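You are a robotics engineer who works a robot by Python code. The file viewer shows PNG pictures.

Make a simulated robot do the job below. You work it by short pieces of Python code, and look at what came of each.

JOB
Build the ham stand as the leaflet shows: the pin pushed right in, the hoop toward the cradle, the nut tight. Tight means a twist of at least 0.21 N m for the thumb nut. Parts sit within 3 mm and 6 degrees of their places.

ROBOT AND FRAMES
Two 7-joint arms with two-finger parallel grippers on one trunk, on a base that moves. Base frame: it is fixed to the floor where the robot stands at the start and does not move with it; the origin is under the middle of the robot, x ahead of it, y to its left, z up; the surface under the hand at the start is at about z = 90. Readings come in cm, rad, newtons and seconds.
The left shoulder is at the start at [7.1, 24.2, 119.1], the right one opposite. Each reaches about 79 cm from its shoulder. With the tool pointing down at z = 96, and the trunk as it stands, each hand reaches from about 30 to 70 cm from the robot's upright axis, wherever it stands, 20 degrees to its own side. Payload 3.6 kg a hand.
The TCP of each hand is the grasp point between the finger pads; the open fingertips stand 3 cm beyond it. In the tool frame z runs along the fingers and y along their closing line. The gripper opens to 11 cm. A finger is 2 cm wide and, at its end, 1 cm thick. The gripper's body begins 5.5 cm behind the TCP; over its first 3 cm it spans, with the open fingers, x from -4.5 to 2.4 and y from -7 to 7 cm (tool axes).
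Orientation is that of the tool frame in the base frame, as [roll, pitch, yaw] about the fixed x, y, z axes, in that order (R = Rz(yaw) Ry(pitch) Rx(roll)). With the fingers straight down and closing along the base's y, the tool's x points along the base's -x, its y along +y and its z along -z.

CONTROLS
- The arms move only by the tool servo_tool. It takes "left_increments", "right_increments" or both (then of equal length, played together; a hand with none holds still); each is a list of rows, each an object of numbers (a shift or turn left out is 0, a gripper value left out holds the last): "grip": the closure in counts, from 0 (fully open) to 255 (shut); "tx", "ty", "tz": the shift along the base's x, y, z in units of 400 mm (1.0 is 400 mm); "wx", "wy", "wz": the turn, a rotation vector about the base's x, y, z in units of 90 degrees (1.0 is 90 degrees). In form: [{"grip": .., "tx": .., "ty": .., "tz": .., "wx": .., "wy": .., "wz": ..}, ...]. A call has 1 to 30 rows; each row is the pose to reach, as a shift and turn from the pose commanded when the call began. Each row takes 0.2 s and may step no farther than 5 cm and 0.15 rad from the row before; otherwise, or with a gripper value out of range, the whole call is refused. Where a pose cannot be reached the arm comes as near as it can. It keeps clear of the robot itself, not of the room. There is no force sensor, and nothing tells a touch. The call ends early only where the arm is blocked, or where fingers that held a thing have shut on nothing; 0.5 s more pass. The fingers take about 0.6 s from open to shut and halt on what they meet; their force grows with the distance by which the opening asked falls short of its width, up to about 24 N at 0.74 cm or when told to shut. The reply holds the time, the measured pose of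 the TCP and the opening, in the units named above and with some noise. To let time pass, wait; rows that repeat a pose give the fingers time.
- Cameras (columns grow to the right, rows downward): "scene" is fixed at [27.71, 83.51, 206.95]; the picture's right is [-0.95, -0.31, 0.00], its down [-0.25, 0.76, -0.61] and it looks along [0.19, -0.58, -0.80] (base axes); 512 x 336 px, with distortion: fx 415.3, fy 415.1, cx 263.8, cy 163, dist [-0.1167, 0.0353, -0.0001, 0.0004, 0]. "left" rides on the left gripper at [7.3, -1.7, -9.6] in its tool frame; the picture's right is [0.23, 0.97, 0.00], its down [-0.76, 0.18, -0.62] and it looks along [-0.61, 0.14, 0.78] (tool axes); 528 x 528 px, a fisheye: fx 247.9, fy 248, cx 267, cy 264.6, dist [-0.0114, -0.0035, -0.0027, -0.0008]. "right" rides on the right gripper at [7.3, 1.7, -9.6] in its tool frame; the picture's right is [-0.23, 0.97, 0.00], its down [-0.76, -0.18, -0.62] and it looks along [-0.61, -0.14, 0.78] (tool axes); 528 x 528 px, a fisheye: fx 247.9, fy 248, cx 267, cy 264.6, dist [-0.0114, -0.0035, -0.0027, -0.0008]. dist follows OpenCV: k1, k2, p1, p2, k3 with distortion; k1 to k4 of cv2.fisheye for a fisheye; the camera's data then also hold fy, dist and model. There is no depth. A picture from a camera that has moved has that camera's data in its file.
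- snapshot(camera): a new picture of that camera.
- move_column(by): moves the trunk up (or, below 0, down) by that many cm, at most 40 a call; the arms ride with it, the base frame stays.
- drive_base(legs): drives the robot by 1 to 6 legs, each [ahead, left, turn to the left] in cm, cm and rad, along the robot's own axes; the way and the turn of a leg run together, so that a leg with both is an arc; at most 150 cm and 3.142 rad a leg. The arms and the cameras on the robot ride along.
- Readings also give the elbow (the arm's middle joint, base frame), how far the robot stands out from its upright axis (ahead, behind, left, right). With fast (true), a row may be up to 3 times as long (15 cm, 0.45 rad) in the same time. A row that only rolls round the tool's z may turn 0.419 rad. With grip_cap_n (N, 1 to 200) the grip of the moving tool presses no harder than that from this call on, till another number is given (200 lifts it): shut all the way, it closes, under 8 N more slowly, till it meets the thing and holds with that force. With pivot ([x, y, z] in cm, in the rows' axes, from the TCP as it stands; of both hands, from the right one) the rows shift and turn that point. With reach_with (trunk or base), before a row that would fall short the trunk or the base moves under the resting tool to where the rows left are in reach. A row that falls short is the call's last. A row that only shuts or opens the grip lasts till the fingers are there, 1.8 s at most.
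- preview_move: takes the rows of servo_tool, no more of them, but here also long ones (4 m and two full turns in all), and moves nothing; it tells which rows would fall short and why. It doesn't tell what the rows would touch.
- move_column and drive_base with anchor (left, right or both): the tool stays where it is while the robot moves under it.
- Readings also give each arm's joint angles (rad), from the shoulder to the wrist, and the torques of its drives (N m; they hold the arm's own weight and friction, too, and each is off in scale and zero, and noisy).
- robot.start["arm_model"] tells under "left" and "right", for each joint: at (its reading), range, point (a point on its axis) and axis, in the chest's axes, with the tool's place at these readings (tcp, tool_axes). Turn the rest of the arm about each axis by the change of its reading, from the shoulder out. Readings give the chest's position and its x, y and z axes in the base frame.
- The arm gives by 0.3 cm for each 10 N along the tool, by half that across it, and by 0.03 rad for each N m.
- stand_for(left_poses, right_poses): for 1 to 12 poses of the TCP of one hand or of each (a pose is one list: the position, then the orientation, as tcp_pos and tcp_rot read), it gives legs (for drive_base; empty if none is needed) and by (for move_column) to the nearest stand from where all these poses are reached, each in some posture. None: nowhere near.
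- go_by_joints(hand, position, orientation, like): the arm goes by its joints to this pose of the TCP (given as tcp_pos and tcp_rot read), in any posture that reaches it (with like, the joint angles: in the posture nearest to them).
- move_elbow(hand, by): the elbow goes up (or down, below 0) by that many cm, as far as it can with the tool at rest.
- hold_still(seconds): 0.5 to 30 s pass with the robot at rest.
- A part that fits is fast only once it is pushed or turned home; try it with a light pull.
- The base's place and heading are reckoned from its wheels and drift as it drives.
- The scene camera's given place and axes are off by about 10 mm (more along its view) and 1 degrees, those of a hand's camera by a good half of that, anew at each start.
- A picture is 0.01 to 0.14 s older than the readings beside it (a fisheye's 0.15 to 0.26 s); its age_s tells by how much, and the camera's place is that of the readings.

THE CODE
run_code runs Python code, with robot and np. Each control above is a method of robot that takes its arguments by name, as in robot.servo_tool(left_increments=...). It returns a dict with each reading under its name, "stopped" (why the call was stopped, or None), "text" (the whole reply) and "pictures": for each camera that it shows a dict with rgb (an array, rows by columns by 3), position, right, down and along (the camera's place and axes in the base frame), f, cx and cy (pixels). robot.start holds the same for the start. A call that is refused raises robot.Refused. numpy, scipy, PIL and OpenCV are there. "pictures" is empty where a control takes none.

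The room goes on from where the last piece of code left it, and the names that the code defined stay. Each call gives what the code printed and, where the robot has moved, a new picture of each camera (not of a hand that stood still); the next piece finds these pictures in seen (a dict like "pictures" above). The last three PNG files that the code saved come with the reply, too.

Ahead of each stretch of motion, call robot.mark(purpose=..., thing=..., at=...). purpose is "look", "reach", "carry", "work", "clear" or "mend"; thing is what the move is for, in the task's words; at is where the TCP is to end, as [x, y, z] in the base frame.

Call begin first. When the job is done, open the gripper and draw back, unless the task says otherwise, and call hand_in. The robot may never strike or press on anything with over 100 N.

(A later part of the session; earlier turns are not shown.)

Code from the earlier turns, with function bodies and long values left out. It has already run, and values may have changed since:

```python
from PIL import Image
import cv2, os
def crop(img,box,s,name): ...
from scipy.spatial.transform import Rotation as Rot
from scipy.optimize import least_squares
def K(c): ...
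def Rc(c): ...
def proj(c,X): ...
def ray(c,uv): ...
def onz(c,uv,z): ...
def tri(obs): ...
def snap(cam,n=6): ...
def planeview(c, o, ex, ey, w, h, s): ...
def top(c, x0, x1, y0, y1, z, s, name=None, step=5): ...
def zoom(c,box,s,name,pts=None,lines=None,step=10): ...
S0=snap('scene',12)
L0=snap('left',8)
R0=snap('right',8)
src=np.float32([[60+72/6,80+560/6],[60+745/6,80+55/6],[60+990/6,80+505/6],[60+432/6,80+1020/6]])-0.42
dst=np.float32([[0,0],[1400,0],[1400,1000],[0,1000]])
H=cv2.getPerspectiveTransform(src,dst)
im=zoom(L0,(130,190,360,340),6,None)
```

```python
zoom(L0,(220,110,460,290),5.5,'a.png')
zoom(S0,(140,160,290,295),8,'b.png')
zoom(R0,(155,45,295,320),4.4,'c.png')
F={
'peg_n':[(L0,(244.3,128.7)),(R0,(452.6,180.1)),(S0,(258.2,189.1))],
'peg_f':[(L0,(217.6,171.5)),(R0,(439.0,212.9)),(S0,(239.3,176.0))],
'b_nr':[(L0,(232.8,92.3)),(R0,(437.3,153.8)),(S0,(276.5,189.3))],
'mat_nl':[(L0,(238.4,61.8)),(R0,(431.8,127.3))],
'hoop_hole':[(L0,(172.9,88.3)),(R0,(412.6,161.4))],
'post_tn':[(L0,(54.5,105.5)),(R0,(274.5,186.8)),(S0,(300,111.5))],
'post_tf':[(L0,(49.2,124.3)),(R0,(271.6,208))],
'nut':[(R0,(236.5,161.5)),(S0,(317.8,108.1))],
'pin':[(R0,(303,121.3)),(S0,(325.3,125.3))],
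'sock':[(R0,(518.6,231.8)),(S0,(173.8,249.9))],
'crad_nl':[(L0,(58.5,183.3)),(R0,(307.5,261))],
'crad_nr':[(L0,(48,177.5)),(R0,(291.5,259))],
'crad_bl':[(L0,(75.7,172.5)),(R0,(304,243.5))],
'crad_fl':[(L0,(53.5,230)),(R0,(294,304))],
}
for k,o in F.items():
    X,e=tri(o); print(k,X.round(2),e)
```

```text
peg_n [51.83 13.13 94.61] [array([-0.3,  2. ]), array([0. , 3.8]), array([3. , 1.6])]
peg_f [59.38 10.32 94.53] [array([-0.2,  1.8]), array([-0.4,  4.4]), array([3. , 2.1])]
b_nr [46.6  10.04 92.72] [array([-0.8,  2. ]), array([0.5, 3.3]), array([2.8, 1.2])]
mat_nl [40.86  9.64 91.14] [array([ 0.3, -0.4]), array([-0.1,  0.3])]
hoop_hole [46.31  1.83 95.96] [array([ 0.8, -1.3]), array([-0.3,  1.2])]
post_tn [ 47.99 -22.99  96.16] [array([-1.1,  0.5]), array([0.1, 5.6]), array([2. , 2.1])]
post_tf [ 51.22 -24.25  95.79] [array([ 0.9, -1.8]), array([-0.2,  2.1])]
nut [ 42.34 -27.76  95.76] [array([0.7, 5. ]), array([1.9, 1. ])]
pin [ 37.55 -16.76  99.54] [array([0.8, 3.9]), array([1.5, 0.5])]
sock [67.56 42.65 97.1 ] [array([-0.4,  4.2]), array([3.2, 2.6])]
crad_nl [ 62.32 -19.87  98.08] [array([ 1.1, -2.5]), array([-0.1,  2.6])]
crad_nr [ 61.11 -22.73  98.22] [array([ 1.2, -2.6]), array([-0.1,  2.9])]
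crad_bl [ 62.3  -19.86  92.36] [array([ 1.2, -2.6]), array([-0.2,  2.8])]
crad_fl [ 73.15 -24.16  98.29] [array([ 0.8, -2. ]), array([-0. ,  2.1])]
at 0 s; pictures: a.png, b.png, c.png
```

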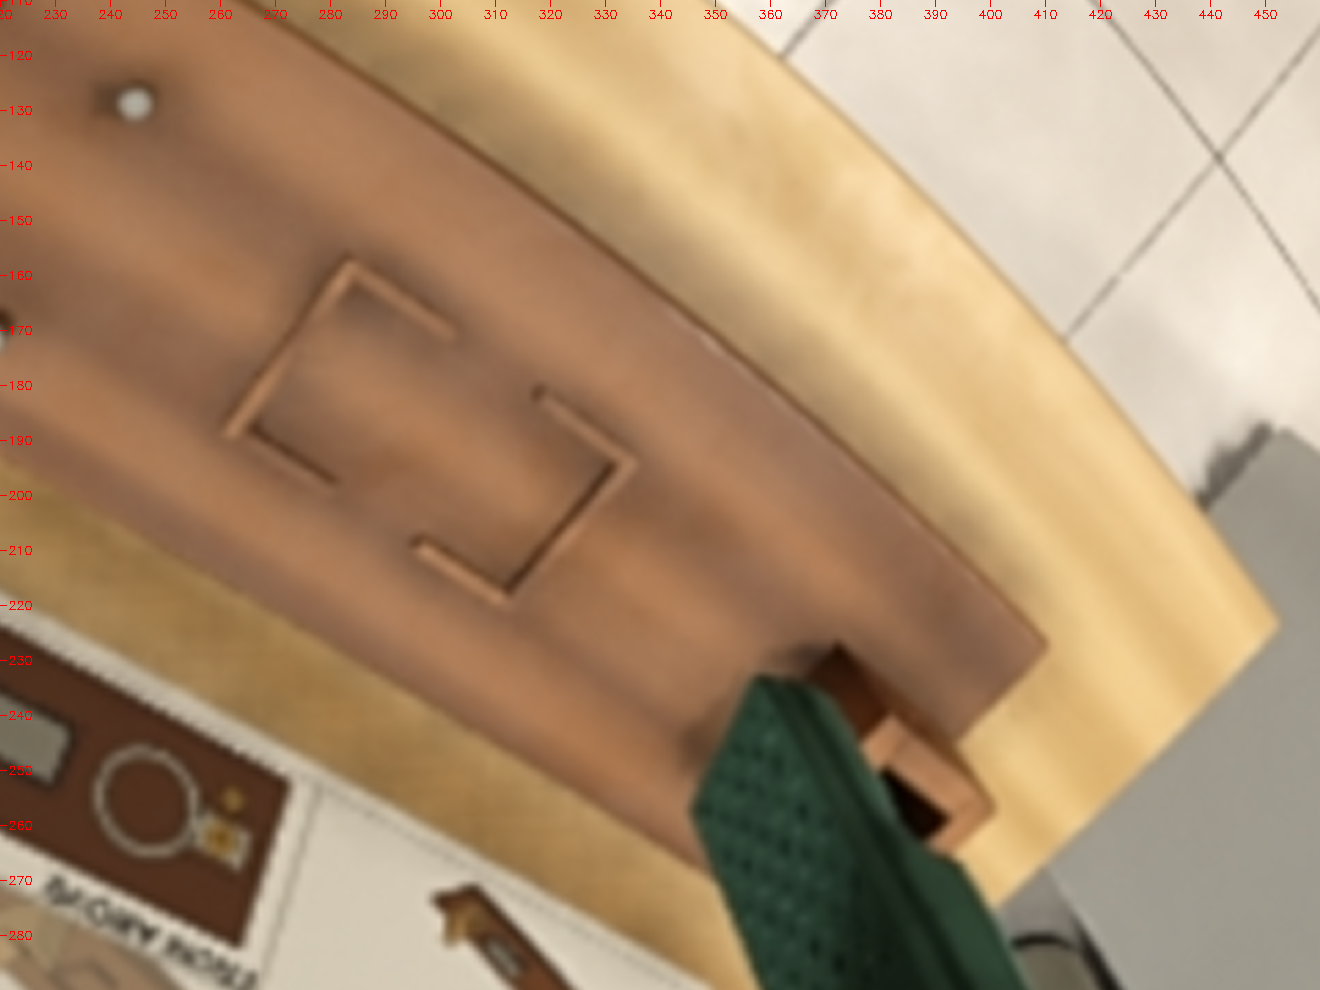

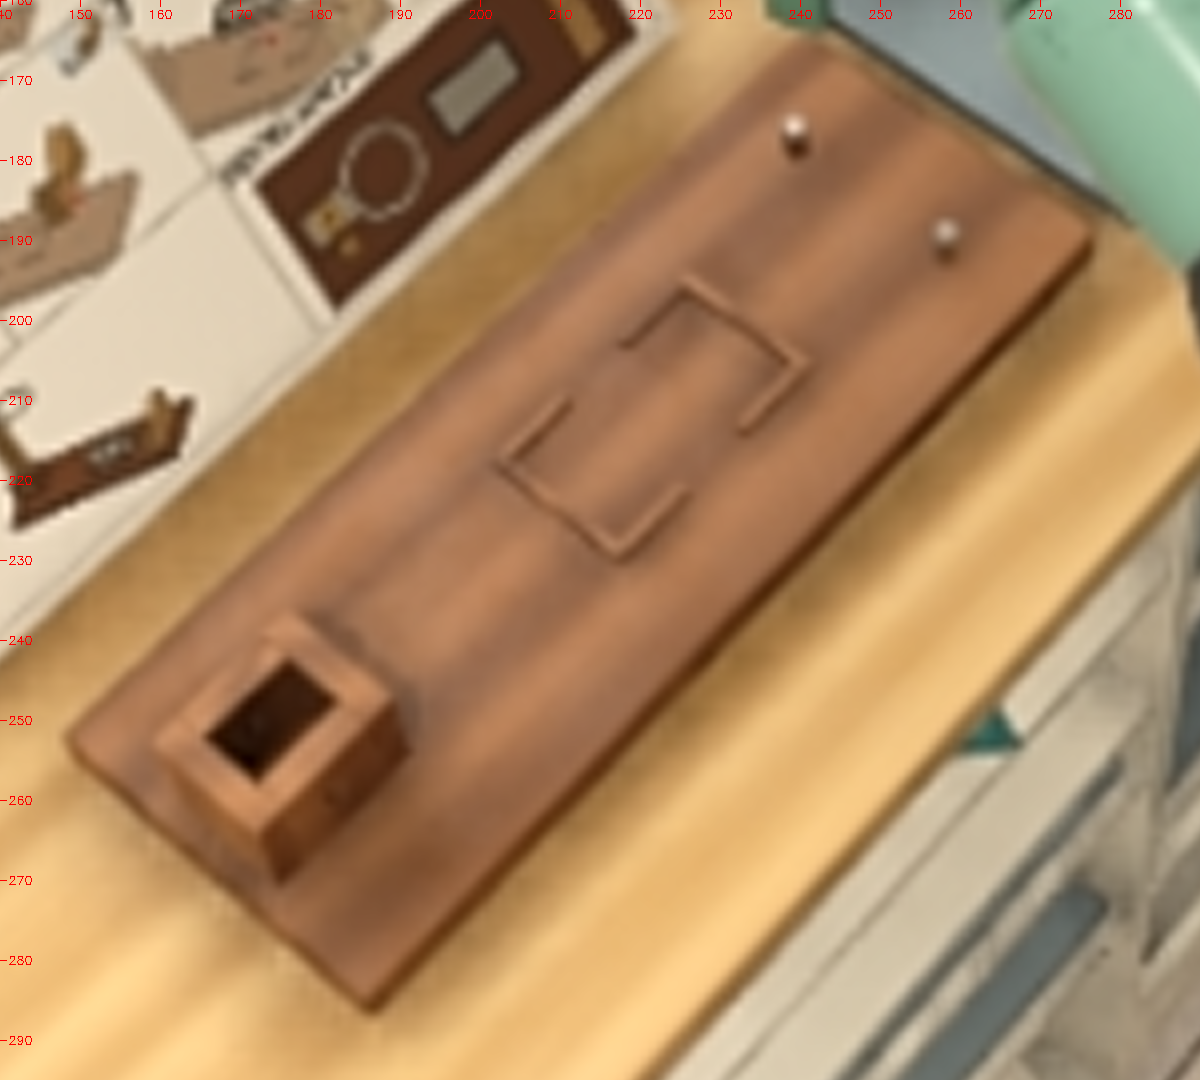

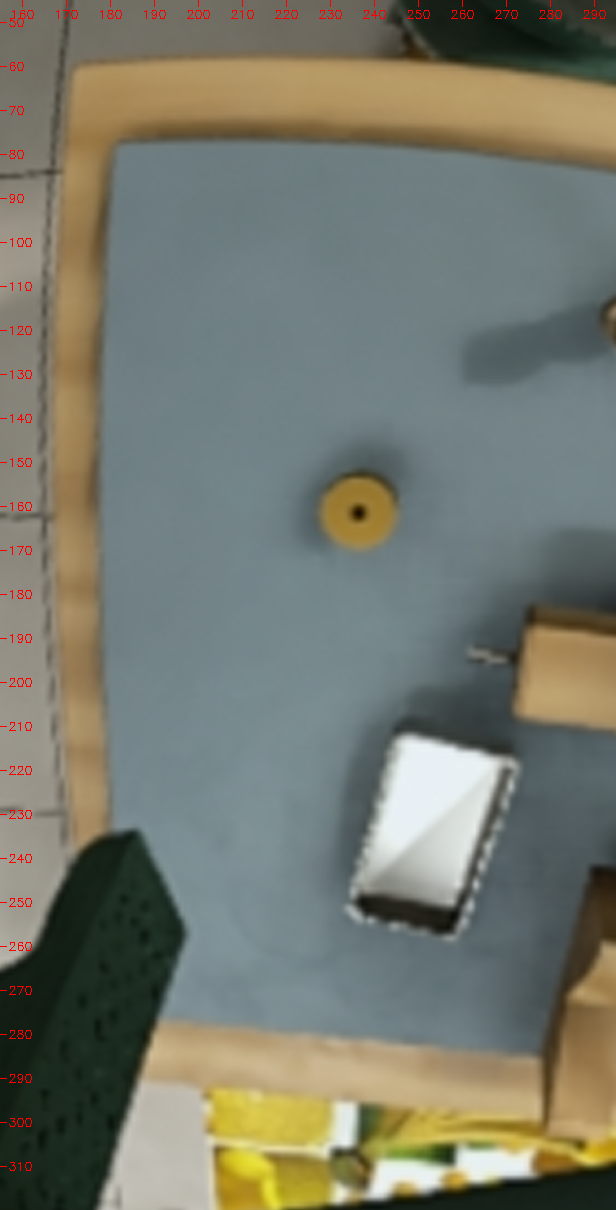

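```python
for i in range(4):
    r=robot.snapshot(camera='left')
    print({k:v for k,v in r.items() if k not in('pictures','text')}, r['pictures']['left']['position'])
print(r['text'])
print([m for m in dir(robot) if not m.startswith('_')])
zoom(L0,(30,170,230,370),5,'a.png')
zoom(L0,(310,210,490,390),5.5,'b.png')
```

```text
{'stopped': None, 'taken': ''} [ 46.35  15.28 132.25]
{'stopped': None, 'taken': ''} [ 46.35  15.28 132.25]
{'stopped': None, 'taken': ''} [ 46.35  15.28 132.25]
{'stopped': None, 'taken': ''} [ 46.35  15.28 132.25]
taken
['Refused', 'start']
at 0 s; pictures: a.png, b.png
```

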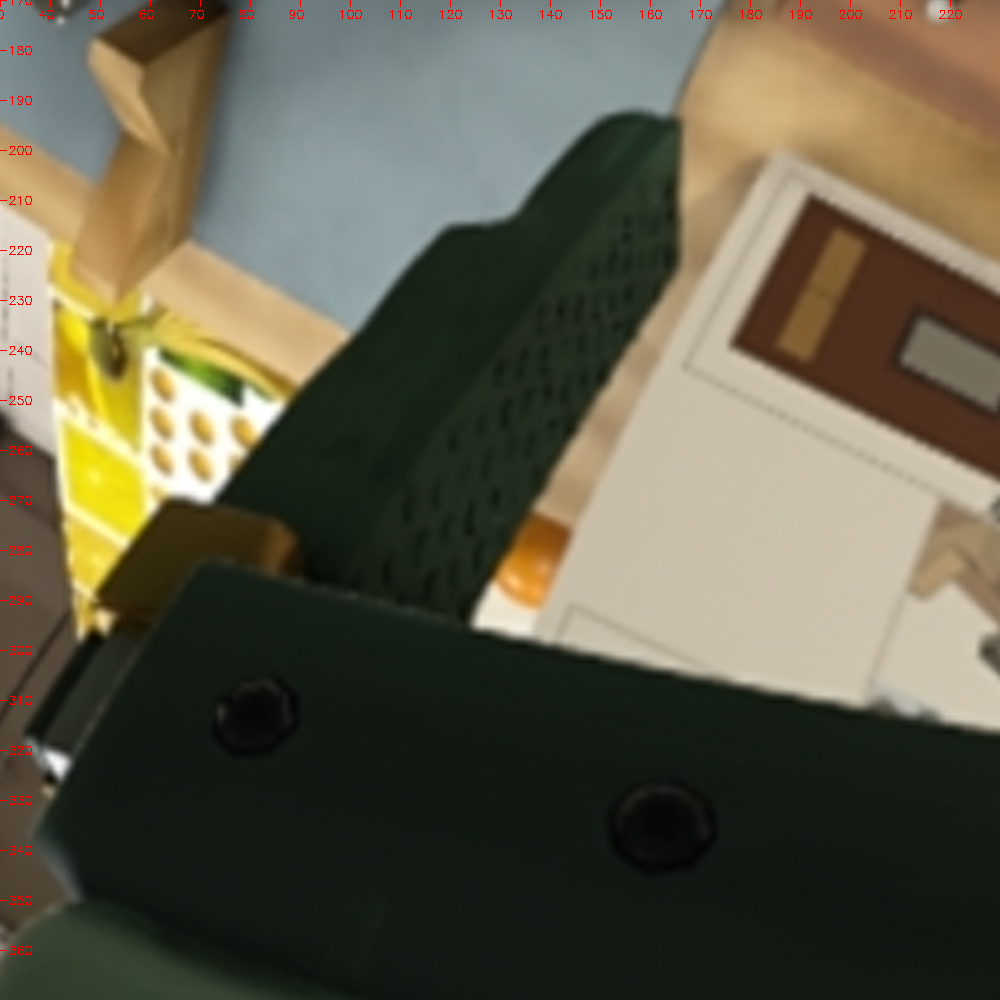

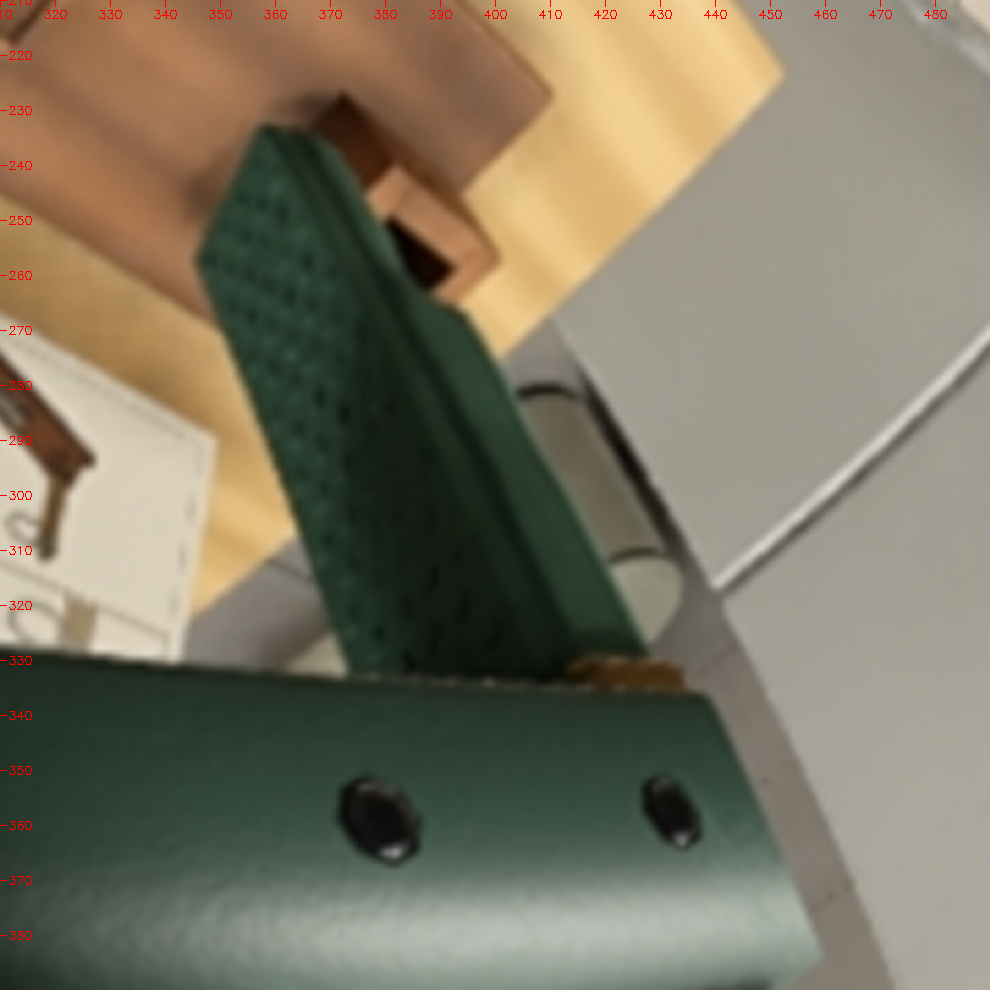

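```python
zoom(R0,(90,210,270,390),5.5,'a.png')
zoom(R0,(320,170,520,370),5,'b.png')
def toolcam(side):
    s=-1 if side=='left' else 1
    c=dict(L0 if side=='left' else R0)
    c['position']=np.array([7.3,1.7*s,-9.6]); 
    al=np.array([-0.6059,-0.1417*s,0.7828]); 
    rt=np.array([-0.2276*s,0.9738,0]); dn=np.cross(al,rt)
    c['right']=rt;c['down']=dn;c['along']=al
    return c
for s in('left','right'):
    print(s,proj(toolcam(s),[[1,-5.5,3],[-1,-5.5,3],[1,5.5,3],[-1,5.5,3],[0,0,0]]).round(1))
```

```text
left [[177.  199.4]
 [175.7 228.8]
 [356.4 236.5]
 [344.1 261.1]
 [266.9 262.4]]
right [[177.6 236.5]
 [189.9 261.1]
 [357.  199.4]
 [358.3 228.8]
 [267.1 262.4]]
at 0 s; pictures: a.png, b.png
```

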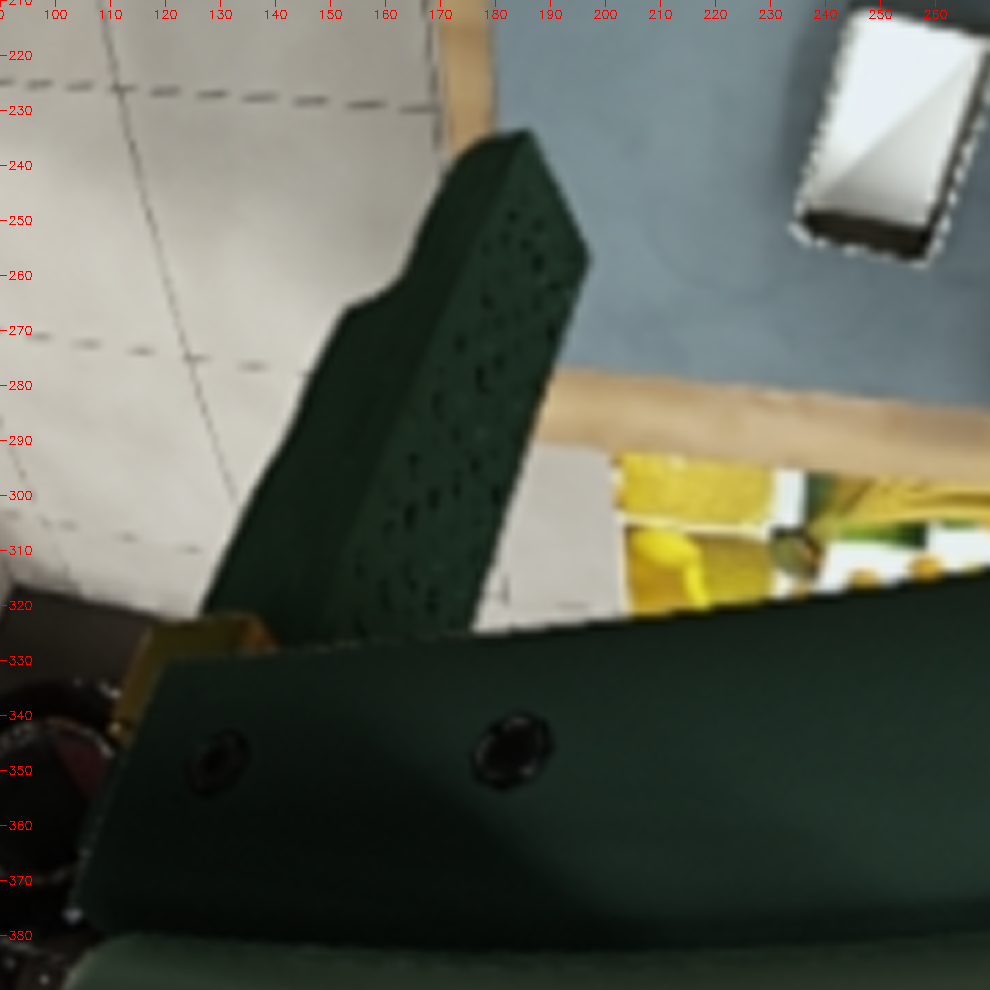

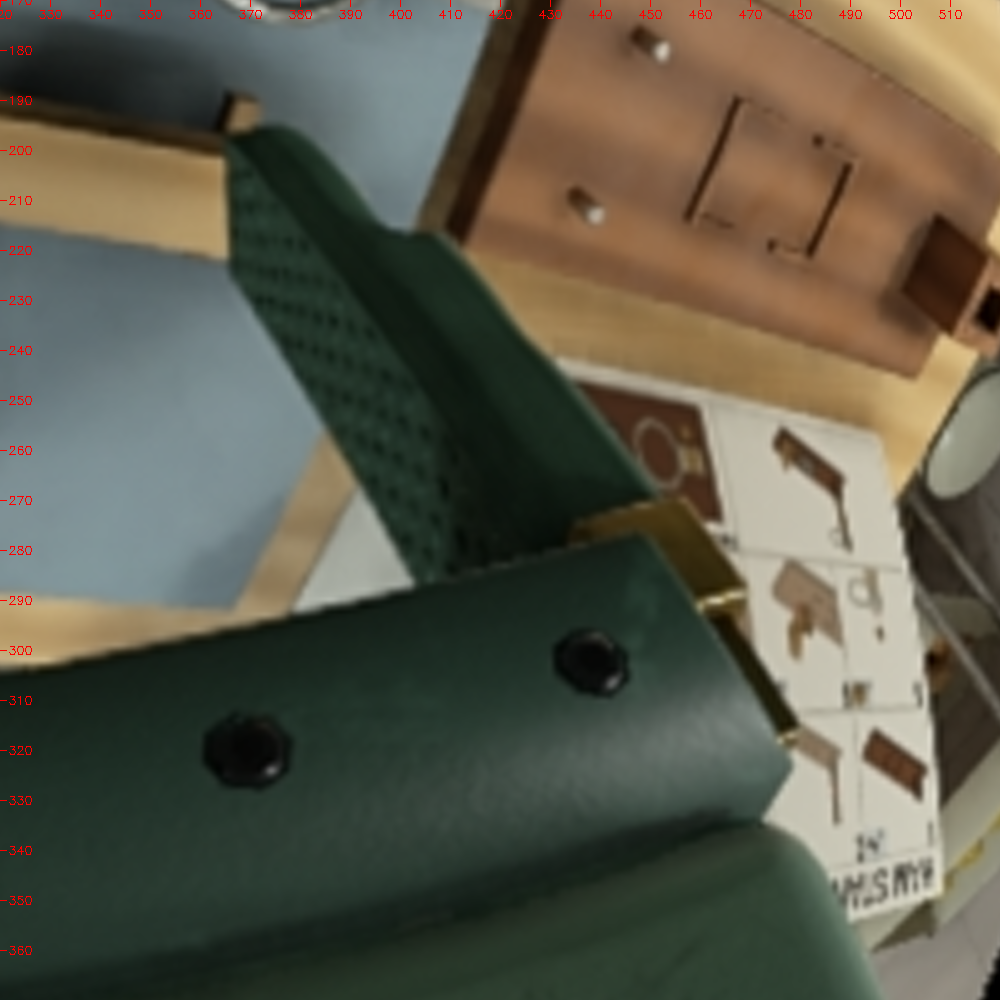

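```python
def RPY(r): return Rot.from_euler('xyz',r).as_matrix()
def RV(r): return Rot.from_rotvec(r).as_matrix()
NOM={s:(toolcam(s)['position'],Rc(toolcam(s)).T) for s in('left','right')}
def mk(base,p,R):
    c=dict(base); c['position']=np.asarray(p,float); c['right']=R[:,0]; c['down']=R[:,1]; c['along']=R[:,2]; return c
def toolpose_from_cam(c,side):
    p,R=NOM[side]; Rt=Rc(c).T@R.T; return c['position']-Rt@p,Rt
V={}  # views
def addview(name,c,side,r=None,stand=0):
    v=dict(c=c,side=side,stand=stand)
    if side!='scene':
        v['p'],v['R']=toolpose_from_cam(c,side)
        if r is not None:
            v['pr']=np.array(r[side+'_tcp_pos']); v['Rr']=RPY(r[side+'_tcp_rot']); v['gap']=r[side+'_finger_gap']
    V[name]=v
addview('S0',S0,'scene');addview('L0',L0,'left',robot.start);addview('R0',R0,'right',robot.start)
for k in('L0','R0'): print(V[k]['p'],V[k]['pr'],Rot.from_matrix(V[k]['R']@V[k]['Rr'].T).as_rotvec())
OBS={
'peg_n':{'L0':(244.3,128.7),'R0':(452.6,180.1),'S0':(258.2,189.0)},
'peg_f':{'L0':(217.6,171.5),'R0':(439.0,212.9),'S0':(239.3,176.0)},
'b_nr':{'L0':(232.8,92.3),'R0':(437.3,153.8),'S0':(276.6,189.3)},
'b_nl':{'L0':(410.5,227.0),'R0':(523.2,203.5),'S0':(186.0,285.0)},
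'b_fl':{'R0':(503,245.8),'S0':(147.8,252.2)},
'b_fr':{'L0':(185.6,173.2),'S0':(241.3,165.3)},
'fr_nr':{'L0':(283.6,158.6),'R0':(468.8,189.6),'S0':(240.3,205.2)},
'fr_fr':{'L0':(262.3,188.0),'R0':(459.2,213.8),'S0':(225.9,194.8)},
'fr_nl':{'L0':(334.3,194.0),'R0':(491.2,202.3),'S0':(217.1,228.9)},
'fr_fl':{'L0':(311.8,219.3),'R0':(483.2,221.8),'S0':(202.4,217.3)},
'mat_nl':{'L0':(238.4,61.8),'R0':(431.8,127.3)},
'mat_nr':{'R0':(181.5,77.6),'S0':(365.6,113.7)},
'tab_nr':{'R0':(171.5,60.3),'S0':(376.6,116.3)},
'hoop_hole':{'L0':(172.9,88.3),'R0':(412.6,161.4)},
'post_tn':{'L0':(54.5,105.5),'R0':(274.5,186.8),'S0':(300,111.5)},
'post_tf':{'L0':(49.2,124.3),'R0':(271.6,208),'S0':(291.5,105.8)},
'nut':{'R0':(236.5,161.5),'S0':(317.8,108.1)},
'pin':{'R0':(303,121.3),'S0':(325.3,125.3)},
'sock':{'R0':(518.6,231.8),'S0':(173.8,249.9)},
'so_nr':{'L0':(381.8,240),'R0':(517.7,219.8),'S0':(188.8,246.8)},
'so_nl':{'L0':(401,257),'R0':(525,226.3),'S0':(172.3,264.3)},
'so_nr_b':{'L0':(372.5,226.7),'R0':(507.7,212.8),'S0':(191.3,253.8)},
'si_nr':{'L0':(380.7,249),'R0':(518,226),'S0':(182.3,247.6)},
'si_nl':{'L0':(392.5,258.5),'R0':(522.5,230),'S0':(171.9,258)},
'crad_nl':{'L0':(58.5,183.3),'R0':(307.5,261)},
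'crad_nr':{'L0':(48,177.5),'R0':(291.5,259)},
'crad_bl':{'L0':(75.7,172.5),'R0':(304,243.5)},
'crad_fl':{'L0':(53.5,230),'R0':(294,304)},
'tray_nl':{'L0':(53.5,135),'R0':(273,217.5)},
'tray_fl':{'L0':(42.3,174.5),'R0':(258.5,258.3),'S0':(266.7,93)},
'tray_fr':{'L0':(30,163.5),'R0':(234,253),'S0':(276.3,86.3)},
'tray_nr':{'L0':(40.5,126.5),'R0':(245.5,211.8),'S0':(294,99.3)},
}
GOBS={'left':dict(tips=[(166.2,193.7),(166.2,223.5),(357.5,232.3),(345.2,257)],scr=[(81,313),(162.4,335.3),(379,359),(432,357.5)]),
'right':dict(tips=[(185.8,233.3),(197.8,257),(364.8,196.8),(366,224.3)],scr=[(129.5,348.5),(183,346.5),(369.5,320.2),(438.2,302.5)])}
LEVEL=[['peg_n','peg_f'],['b_nr','b_nl','b_fl','b_fr','so_nr_b'],['fr_nr','fr_fr','fr_nl','fr_fl'],['mat_nl','mat_nr','crad_bl'],['post_tn','post_tf'],['sock','so_nr','so_nl','si_nr','si_nl'],['crad_nl','crad_nr','crad_fl'],['tray_nl','tray_fl','tray_fr','tray_nr']]
def mount(side,m):
    p,R=NOM[side]; return p+m[:3],RV(m[3:])@R
def ba0():
    names=list(OBS); X0=np.array([tri([(V[v]['c'],uv) for v,uv in OBS[n].items()])[0] for n in names])
    def unpack(x):
        return dict(left=x[0:6],right=x[6:12],scene=x[12:18],g=x[18:25],L0=x[25:28],R0=x[28:31]),dict(zip(names,x[31:].reshape(-1,3)))
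    def cams(q):
        C={}
        for k in('L0','R0'):
            v=V[k]; p,R=mount(v['side'],q[v['side']]); C[k]=mk(v['c'],v['pr']+q[k]+v['R']@p,v['R']@R)
        C['S0']=mk(S0,S0['position']+q['scene'][:3],RV(q['scene'][3:])@Rc(S0).T)
        return C
    def res(x,show=False):
        q,X=unpack(x); C=cams(q); r=[]
        for k in C:
            ns=[n for n in names if k in OBS[n]]
            e=proj(C[k],[X[n] for n in ns])-np.array([OBS[n][k] for n in ns]); r+=list(e.ravel()/0.5)
            if show: print(k,{n:tuple(a.round(1).tolist()) for n,a in zip(ns,e) if abs(a).max()>.7})
        a,zt,sx,y1,y2,sz,hg=q['g']
        for s in('left','right'):
            c=mk(L0,*mount(s,q[s]))
            e1=proj(c,[[a,-hg,zt],[-a,-hg,zt],[a,hg,zt],[-a,hg,zt]])-GOBS[s]['tips']
            e2=proj(c,[[sx,-y2,sz],[sx,-y1,sz],[sx,y1,sz],[sx,y2,sz]])-GOBS[s]['scr']
            if show: print(s,e1.round(1).tolist(),e2.round(1).tolist())
            r+=list(e1.ravel()/.5)+list(e2.ravel()/.5)
            r+=list(q[s][:3]/.35)+list(q[s][3:]/.007)
        r+=list(q['scene'][:3]/1.)+list(q['scene'][3:]/.015)+list(q['L0']/.12)+list(q['R0']/.12)
        r+=[(a-1)/.1,(zt-3)/.3,(hg-5.5)/.05]
        for g in LEVEL:
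            z=np.array([X[n][2] for n in g]); r+=list((z-z.mean())/.02)
        return np.array(r)
    x0=np.r_[np.zeros(18),[1,3,2.4,3,5,-6,5.5],np.zeros(6),X0.ravel()]
    s=least_squares(res,x0,loss='soft_l1',f_scale=2); res(s.x,True)
    q,X=unpack(s.x); return q,X,cams(q)
q,X,C=ba0()
for k in q: print(k,q[k].round(3))
d=X['b_nl']-X['b_nr']; ANG=-np.arctan2(d[0],d[1]); print(np.degrees(ANG))
TR=RV([0,0,ANG])
for k in X: print(k,X[k].round(2),(X[k]@TR).round(2))
```

```text
[ 53.64983615  16.98186439 122.65020574] [ 53.38  16.9  122.41] [ 0.00162533  0.00021261 -0.00169544]
[ 40.23997979 -22.44987754 124.49996294] [ 40.4  -22.32 124.55] [ 5.91800107e-04  5.45525689e-06 -5.74759086e-04]
L0 {'crad_bl': (0.8, -0.4), 'tray_fr': (-0.3, 0.8)}
R0 {'fr_nr': (-0.2, 1.0), 'fr_fl': (-0.9, 0.4), 'so_nr': (0.2, 1.3), 'so_nl': (0.9, -0.1)}
S0 {'so_nr_b': (-0.4, 0.8)}
left [[0.4, -0.3], [-0.4, -0.2], [0.1, -0.1], [0.1, 0.4]] [[-0.0, 0.1], [0.1, -0.2], [-0.0, 0.1], [-0.2, 0.1]]
right [[0.8, 0.1], [-0.1, 0.1], [0.3, -0.0], [-0.1, -0.0]] [[-0.0, 0.3], [-0.2, 0.2], [-0.2, -0.2], [0.0, -0.2]]
left [-0.704  0.354  0.467 -0.005  0.005 -0.   ]
right [-0.002 -0.626 -0.371 -0.005 -0.     0.002]
scene [ 0.155 -1.535 -1.02   0.013  0.012  0.005]
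g [ 0.948  2.871  2.253  2.5    4.551 -6.408  5.52 ]
L0 [0.003 0.08  0.034]
R0 [-0.005 -0.061 -0.021]
-20.409812509315017
peg_n [51.77 13.67 93.86] [43.75 30.86 93.86]
peg_f [59.3  10.84 93.86] [51.79 30.84 93.86]
b_nr [46.5  10.6  91.91] [39.88 26.15 91.91]
b_nl [61.05 49.72 91.92] [39.88 67.89 91.92]
b_fl [75.96 44.35 91.91] [55.73 68.05 91.91]
b_fr [61.03  5.16 91.92] [55.4  26.12 91.92]
fr_nr [55.31 20.59 92.61] [44.65 38.59 92.61]
fr_fr [61.13 18.44 92.61] [50.86 38.6  92.61]
fr_nl [59.13 30.62 92.61] [44.74 49.32 92.61]
fr_fl [64.83 28.41 92.61] [50.85 49.24 92.61]
mat_nl [41.18 10.15 90.65] [35.06 23.88 90.65]
mat_nr [ 24.71 -33.85  90.65] [ 34.96 -23.11  90.65]
tab_nr [ 20.33 -35.01  89.46] [ 31.27 -25.72  89.46]
hoop_hole [46.76  2.25 95.18] [43.04 18.42 95.18]
post_tn [ 48.13 -23.31  94.19] [53.24 -5.06 94.19]
post_tf [ 51.91 -24.74  94.2 ] [57.28 -5.08 94.2 ]
nut [ 42.48 -28.67  92.52] [ 49.81 -12.06  92.52]
pin [ 37.46 -16.83  97.26] [40.97 -2.71 97.26]
sock [67.09 42.96 96.95] [47.9  63.66 96.95]
so_nr [63.29 40.73 96.94] [45.11 60.25 96.94]
so_nl [65.72 46.98 96.94] [45.21 66.95 96.94]
so_nr_b [63.48 40.81 91.92] [45.26 60.38 91.92]
si_nr [65.1  41.53 96.95] [46.53 61.63 96.95]
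si_nl [66.59 45.31 96.94] [46.61 65.68 96.94]
crad_nl [ 63.21 -20.13  96.85] [66.27  3.18 96.85]
crad_nr [ 62.05 -23.13  96.86] [ 6.622e+01 -4.000e-02  9.686e+01]
crad_bl [ 63.35 -20.17  90.66] [66.4   3.19 90.66]
crad_fl [ 74.44 -24.66  96.86] [78.37  2.85 96.86]
tray_nl [ 54.61 -25.01  92.61] [59.9  -4.4  92.61]
tray_fl [ 63.35 -30.06  92.61] [69.86 -6.08 92.61]
tray_fr [ 60.77 -34.71  92.61] [ 69.05 -11.34  92.61]
tray_nr [ 52.27 -29.77  92.61] [59.37 -9.67 92.61]
at 0 s; pictures: none, as the robot has not moved
```

```python
def T2B(p): return np.asarray(p,float)@TR.T
def B2T(p): return np.asarray(p,float)@TR
def tcam(c): return mk(c,B2T(c['position']),TR.T@Rc(c).T)
CT={k:tcam(c) for k,c in C.items()}
a=top(CT['L0'],34,62,-10,24,94.2,25,None,2); b=top(CT['R0'],34,62,-10,24,94.2,25,None,2)
Image.fromarray(np.hstack([a,b])).save('a.png')
for n,c,uv,z in [('post bn',CT['L0'],(145,145),94.2),('post bf',CT['L0'],(135,165.3),94.2),('hole',CT['L0'],(127.8,149.4),94.2),('stud tip',CT['R0'],(261.3,193.5),92.95),('stud base',CT['R0'],(272,194.8),92.95),('post low',CT['L0'],(150.7,141.3),91.7)]:
    print(n,onz(c,uv,z).round(2))
# socket near face
im=planeview(CT['S0'],[45.15,69,99],[0,-1,0],[0,0,-1],11,9,70)
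im=np.clip(im.astype(float)*2,0,255).astype(np.uint8)
im2=planeview(CT['S0'],[40.97+4,-2.71,99],[-1,0,0],[0,0,-1],8,9,70)
Image.fromarray(np.hstack([im,im2])).save('b.png')
zoom(S0,(305,98,340,145),22,'c.png',step=5)
for n,o in dict(lf_br=[(CT['L0'],(185.5,200)),(CT['S0'],(224.8,164))],lf_bl=[(CT['L0'],(349.5,290)),(CT['S0'],(131.8,249.6)),(CT['R0'],(496,256.5))],lf_tl=[(CT['R0'],(508,348)),(CT['S0'],(71.6,173))]).items():
    print(n,tri(o))
```

```text
post bn [53.31 17.99 94.2 ]
post bf [57.35 17.63 94.2 ]
hole [55.32 15.27 94.2 ]
stud tip [55.2  -7.16 92.95]
stud base [55.22 -5.23 92.95]
post low [53.25 17.85 91.7 ]
lf_br (array([61.19295897, 28.11379962, 89.56147235]), [array([ 0.4, -0.7]), array([-0.3, -0.3])])
lf_bl (array([61.03981438, 70.41404737, 90.06054786]), [array([-0. , -0.2]), array([0.1, 0.1]), array([0. , 0.3])])
lf_tl (array([ 76.4052062 ,  70.05146668, 116.06710341]), [array([-0.2,  0.7]), array([0.4, 0.7])])
at 0 s; pictures: a.png, b.png, c.png
```

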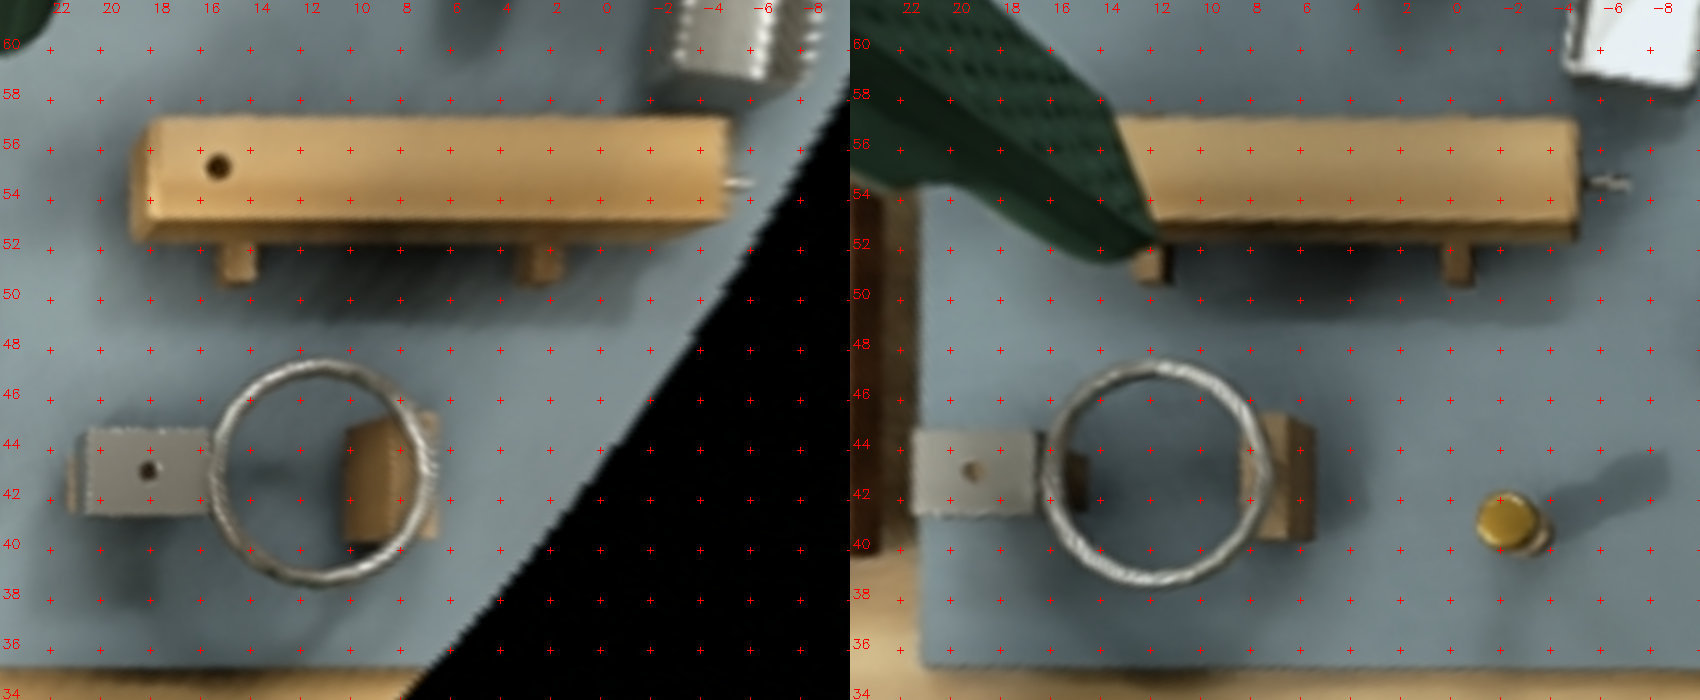

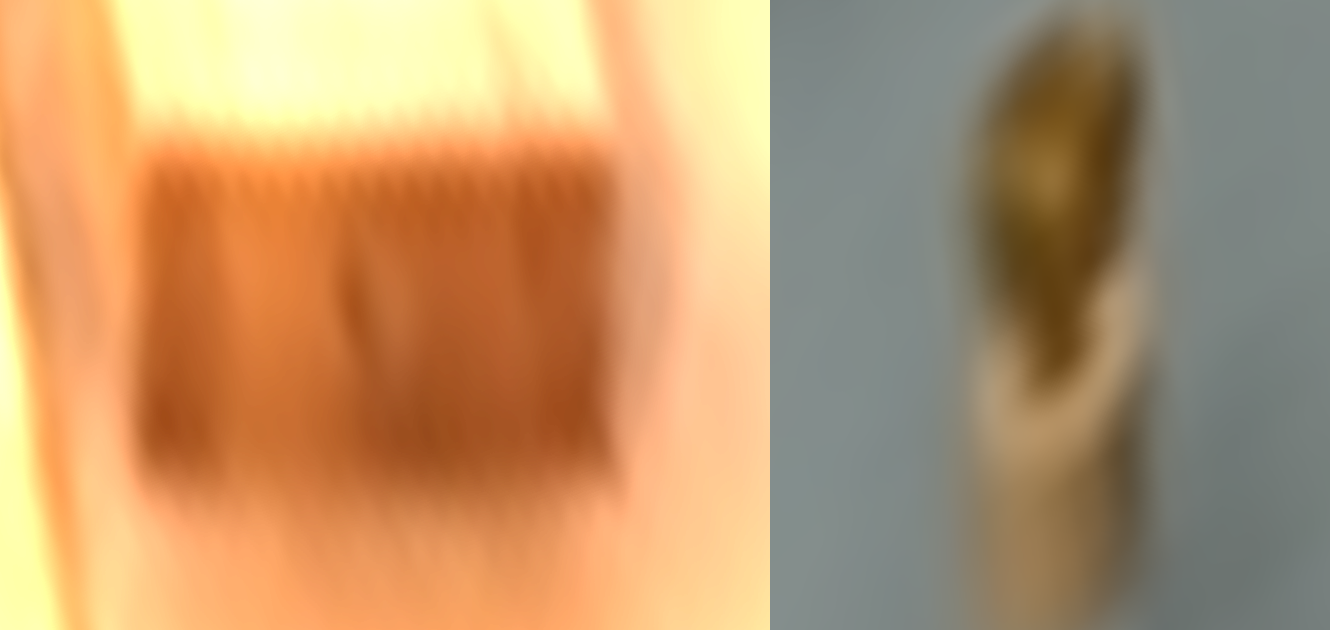

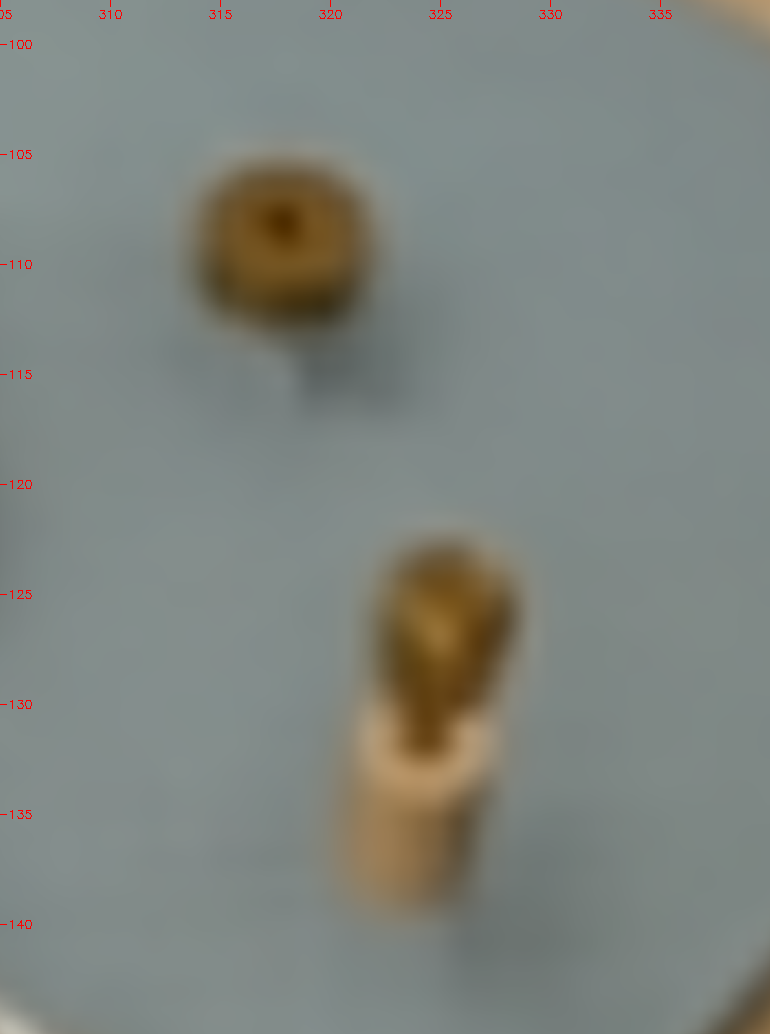

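```python
from scipy.spatial.transform import Slerp
from scipy.ndimage import gaussian_filter1d
AM=robot.start['arm_model']
def fk(side,qq,chest=None,full=False):
    m=AM[side]; R=np.eye(3); t=np.zeros(3); P=[];A=[]
    for i in range(7):
        a=R@np.array(m['axis'][i]); a/=np.linalg.norm(a); p=R@np.array(m['point'][i])+t
        P.append(p);A.append(a)
        Q=RV(a*(qq[i]-m['at'][i])); R=Q@R; t=Q@(t-p)+p
    p=R@np.array(m['tcp'])+t; Rt=R@TA[side]; P=np.array(P);A=np.array(A)
    if chest is not None:
        cp,cR=chest; p=cp+cR@p; Rt=cR@Rt; P=cp+P@cR.T; A=A@cR.T
    return (p,Rt,P,A) if full else (p,Rt)
def chest_of(r): return np.array(r['chest position']),np.array(r['chest axes']).T
ch0=chest_of(robot.start)
for tr in(0,1):
    TA={s:(np.array(AM[s]['tool_axes']).T if tr else np.array(AM[s]['tool_axes'])) for s in AM}
    print(tr,fk('left',robot.start['left_joint angles'],ch0)[1].round(3).tolist())
```

```text
0 [[-0.96, -0.0, -0.281], [-0.0, 1.0, 0.001], [0.281, 0.001, -0.96]]
1 [[-1.0, -0.0, 0.0], [-0.0, 1.0, 0.001], [-0.0, 0.001, -1.0]]
at 0 s; pictures: none, as the robot has not moved
```

```python
def orth(M):
    u,_,vt=np.linalg.svd(M); return u@vt
TA={s:orth(np.array(AM[s]['tool_axes']).T) for s in AM}
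def ik(side,p,R,q0,chest,w=0.02):
    rg=np.array(AM[side]['range']); q0=np.clip(q0,rg[:,0]+.011,rg[:,1]-.011)
    def f(qq):
        a,b=fk(side,qq,chest); return np.r_[(a-p)/20,Rot.from_matrix(b@R.T).as_rotvec(),w*(qq-q0)]
    s=least_squares(f,q0,bounds=(rg[:,0]+.01,rg[:,1]-.01)); return s.x,np.linalg.norm(s.fun[:6])
def toolR(z,x):
    z=np.array(z,float);z/=np.linalg.norm(z);x=np.array(x,float);x-=z*(x@z);x/=np.linalg.norm(x)
    return np.array([x,np.cross(z,x),z]).T
D=np.radians
RDOWN=toolR([0,0,-1],[-1,0,0])
CMD={'left':[np.array([53.35,16.95,122.45]),RDOWN.copy()],'right':[np.array([40.3,-22.35,124.53]),RDOWN.copy()]}
GRIP={'left':0,'right':0}
LAST=robot.start; LOG=[]
def g_of(gap): return float(np.clip(255*(1-gap/11.0),0,255))
def dense(side,wps,sm):
    P=[CMD[side][0]]+[np.array(w[0],float) for w in wps]; Rs=[CMD[side][1]]+[w[1] for w in wps]
    G=[GRIP[side]]
    for w in wps: G.append(w[2] if len(w)>2 and w[2] is not None else G[-1])
    L=[max(np.linalg.norm(P[i+1]-P[i])/5,Rot.from_matrix(Rs[i+1]@Rs[i].T).magnitude()/.15,1e-3) for i in range(len(wps))]
    s=np.r_[0,np.cumsum(L)]; n=400; u=np.linspace(0,s[-1],n)
    p=np.stack([np.interp(u,s,np.array(P)[:,i]) for i in range(3)],1)
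    qn=Slerp(s,Rot.from_matrix(Rs))(np.clip(u,0,s[-1])).as_quat()
    for i in range(1,n):
        if qn[i]@qn[i-1]<0: qn[i]*=-1
    A=np.c_[p,qn,np.interp(u,s,G)]
    if len(wps)>1 and sm>0:
        E=np.r_[2*A[0]-A[:0:-1],A,2*A[-1]-A[-2::-1]]
        A=gaussian_filter1d(E,sm/s[-1]*n,axis=0)[n-1:2*n-1]
    return A,s[-1]
def plan(speed=.75,sm=.4,nmin=2,n=None,**hands):
    Dn={s:dense(s,w,sm) for s,w in hands.items()}
    L=max(d[1] for d in Dn.values())
    if n is None: n=max(nmin,int(np.ceil(L/speed+(1.5 if L/speed>3 else .5))))
    v=np.ones(n)
    if n>=5: v[0]=v[-1]=.45; v[1]=v[-2]=.85
    u=np.cumsum(v)/v.sum(); out={}
    for s,(A,_) in Dn.items():
        B=np.stack([np.interp(u,np.linspace(0,1,len(A)),A[:,i]) for i in range(8)],1)
        out[s]=[(b[:3],Rot.from_quat(b[3:7]).as_matrix(),b[7]) for b in B]
    return out
def rows_of(side,seq):
    p0,R0_=CMD[side]; rows=[]
    ch=any(abs(g-GRIP[side])>.5 for _,_,g in seq)
    for p,R,g in seq:
        d=(p-p0)/40; w=Rot.from_matrix(R@R0_.T).as_rotvec()/(np.pi/2)
        r=dict(tx=d[0],ty=d[1],tz=d[2],wx=w[0],wy=w[1],wz=w[2]); r={k:float(x) for k,x in r.items()}
        if ch: r['grip']=int(np.clip(round(g),0,255))
        rows.append(r)
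    return rows
def report(r,sides=('left','right')):
    print('t',r.get('t'),'stopped',r['stopped'])
    for s in sides:
        print(s,'T',B2T(r[s+'_tcp_pos']).round(2),'err',B2T(np.array(r[s+'_tcp_pos'])-CMD[s][0]).round(2),B2T(Rot.from_matrix(RPY(r[s+'_tcp_rot'])@CMD[s][1].T).as_rotvec()).round(3),'gap',r[s+'_finger_gap'],'\n  q',r[s+'_joint angles'],'tau',r[s+'_joint torques'],'elbow',B2T(r[s+'_elbow']).round(0))
def run(pl,quiet=False,**kw):
    global LAST
    n=len(next(iter(pl.values()))); k=int(np.ceil(n/30)); m=int(np.ceil(n/k))
    for i in range(0,n,m):
        r=robot.servo_tool(**{s+'_increments':rows_of(s,q_[i:i+m]) for s,q_ in pl.items()},**kw); LAST=r
        for s,q_ in pl.items():
            p,R,g=q_[i:i+m][-1]; CMD[s]=[p.copy(),R.copy()]; GRIP[s]=g
        LOG.append((r,{s:[x.copy() for x in CMD[s]] for s in CMD}))
        if r['stopped']: print('STOPPED',r['text']); break
    if not quiet: report(r,list(pl))
    return r
def prev(pl):
    n=len(next(iter(pl.values()))); idx=np.unique(np.linspace(0,n-1,min(n,30)).round().astype(int))
    r=robot.preview_move(**{s+'_increments':rows_of(s,[q_[i] for i in idx]) for s,q_ in pl.items()}); print(n,'rows:',r['text'])
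def sim(pl,chest=None,q0=None,every=3):
    out={}
    for s,seq in pl.items():
        qq=np.array(LAST[s+'_joint angles']) if q0 is None else q0[s]; ch=chest or chest_of(LAST)
        for i,(p,R,g) in enumerate(seq):
            qq,e=ik(s,p,R,qq,ch)
            if i%every==every-1 or i==len(seq)-1:
                _,_,P,A=fk(s,qq,ch,True); print(s,i,qq.round(2),round(e,3),'elb',B2T(P[3]).round(0),'wr',B2T(P[5]).round(0),'tcp',B2T(p).round(0))
        out[s]=qq
    return out
def W(p,R,g=None): return (T2B(p),TR@R,g)
cs=lambda a:(np.cos(D(a)),np.sin(D(a)))
c55,s55=cs(55)
R_post=toolR([0,c55,-s55],[0,s55,c55]); p_post=np.array([55.28,4.6,94.15])
def R_pinpick(az,el=35):
    h=np.array([*cs(az),0]); c,s=cs(el); return toolR(h*c-[0,0,s],[0,0,1])
pl=plan(right=[W(p_post-9*R_post[:,2],R_post)]); prev(pl); sim(pl)
for az in(-60,-90):
    Rp=R_pinpick(az); pl=plan(left=[W(np.array([40.97,-2.7,96.5])-10*Rp[:,2],Rp)]); prev(pl); sim(pl)
```

```text
20 rows: every row is in reach
right 2 [ 2.27  0.85 -1.58  1.82 -1.86  2.29 -2.69] 0.0 elb [ 41. -34. 131.] wr [ 48.  -7. 141.] tcp [ 47.  -6. 122.]
right 5 [ 2.1   0.88 -1.51  1.81 -1.82  2.15 -2.34] 0.0 elb [ 42. -34. 128.] wr [ 51.  -8. 137.] tcp [ 48.  -5. 118.]
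right 8 [ 1.94  0.92 -1.44  1.81 -1.78  1.99 -2.  ] 0.0 elb [ 42. -35. 124.] wr [ 53.  -9. 132.] tcp [ 50.  -4. 114.]
right 11 [ 1.79  0.95 -1.38  1.81 -1.76  1.8  -1.66] 0.0 elb [ 42. -35. 121.] wr [ 54. -10. 128.] tcp [ 51.  -3. 111.]
right 14 [ 1.64  0.98 -1.34  1.82 -1.75  1.6  -1.33] 0.0 elb [ 42. -36. 118.] wr [ 55. -11. 124.] tcp [ 53.  -2. 107.]
right 17 [ 1.5   0.99 -1.3   1.83 -1.78  1.39 -0.98] 0.0 elb [ 41. -37. 116.] wr [ 55. -11. 119.] tcp [ 55.  -1. 103.]
right 19 [ 1.45  0.99 -1.29  1.83 -1.8   1.3  -0.82] 0.0 elb [ 41. -37. 115.] wr [ 55. -11. 117.] tcp [ 55.  -1. 102.]
19 rows: every row is in reach
left 2 [ 2.19  0.48 -1.7   1.36  2.84 -2.12  1.85] 0.0 elb [ 18.  45. 132.] wr [ 44.  33. 139.] tcp [ 43.  31. 120.]
left 5 [ 2.13  0.52 -1.69  1.53  2.78 -1.82  2.06] 0.0 elb [ 18.  46. 130.] wr [ 43.  31. 134.] tcp [ 42.  25. 116.]
left 8 [ 2.06  0.56 -1.7   1.71  2.64 -1.46  2.27] 0.0 elb [ 18.  48. 128.] wr [ 40.  29. 130.] tcp [ 41.  20. 113.]
left 11 [ 1.99  0.58 -1.74  1.9   2.42 -1.05  2.5 ] 0.0 elb [ 18.  48. 126.] wr [ 37.  27. 124.] tcp [ 39.  15. 109.]
left 14 [ 2.    0.53 -1.88  2.08  2.   -0.58  2.91] 0.001 elb [ 19.  47. 126.] wr [ 34.  23. 119.] tcp [ 38.  10. 106.]
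left 17 [ 2.42  0.04 -2.45  2.19  2.21  0.45  2.75] 0.0 elb [ 22.  33. 138.] wr [ 30.  19. 114.] tcp [ 37.   5. 103.]
left 18 [ 2.42 -0.01 -2.47  2.21  2.26  0.54  2.71] 0.0 elb [ 22.  32. 138.] wr [ 29.  18. 113.] tcp [ 37.   4. 102.]
15 rows: every row is in reach
left 2 [ 2.07  0.44 -1.52  1.32  2.85 -2.3   1.99] 0.005 elb [ 20.  45. 129.] wr [ 45.  32. 138.] tcp [ 44.  30. 119.]
left 5 [ 1.93  0.43 -1.48  1.41  2.81 -2.04  2.19] 0.0 elb [ 22.  45. 126.] wr [ 46.  30. 132.] tcp [ 43.  23. 115.]
left 8 [ 1.78  0.42 -1.46  1.53  2.68 -1.69  2.33] 0.0 elb [ 22.  45. 121.] wr [ 45.  27. 126.] tcp [ 42.  17. 110.]
left 11 [ 1.62  0.41 -1.47  1.65  2.48 -1.3   2.46] 0.0 elb [ 23.  44. 117.] wr [ 43.  24. 119.] tcp [ 41.  10. 106.]
left 14 [ 1.5   0.37 -1.5   1.73  2.29 -0.98  2.57] 0.0 elb [ 23.  44. 113.] wr [ 41.  21. 113.] tcp [ 41.   5. 102.]
at 0 s; pictures: scene
```

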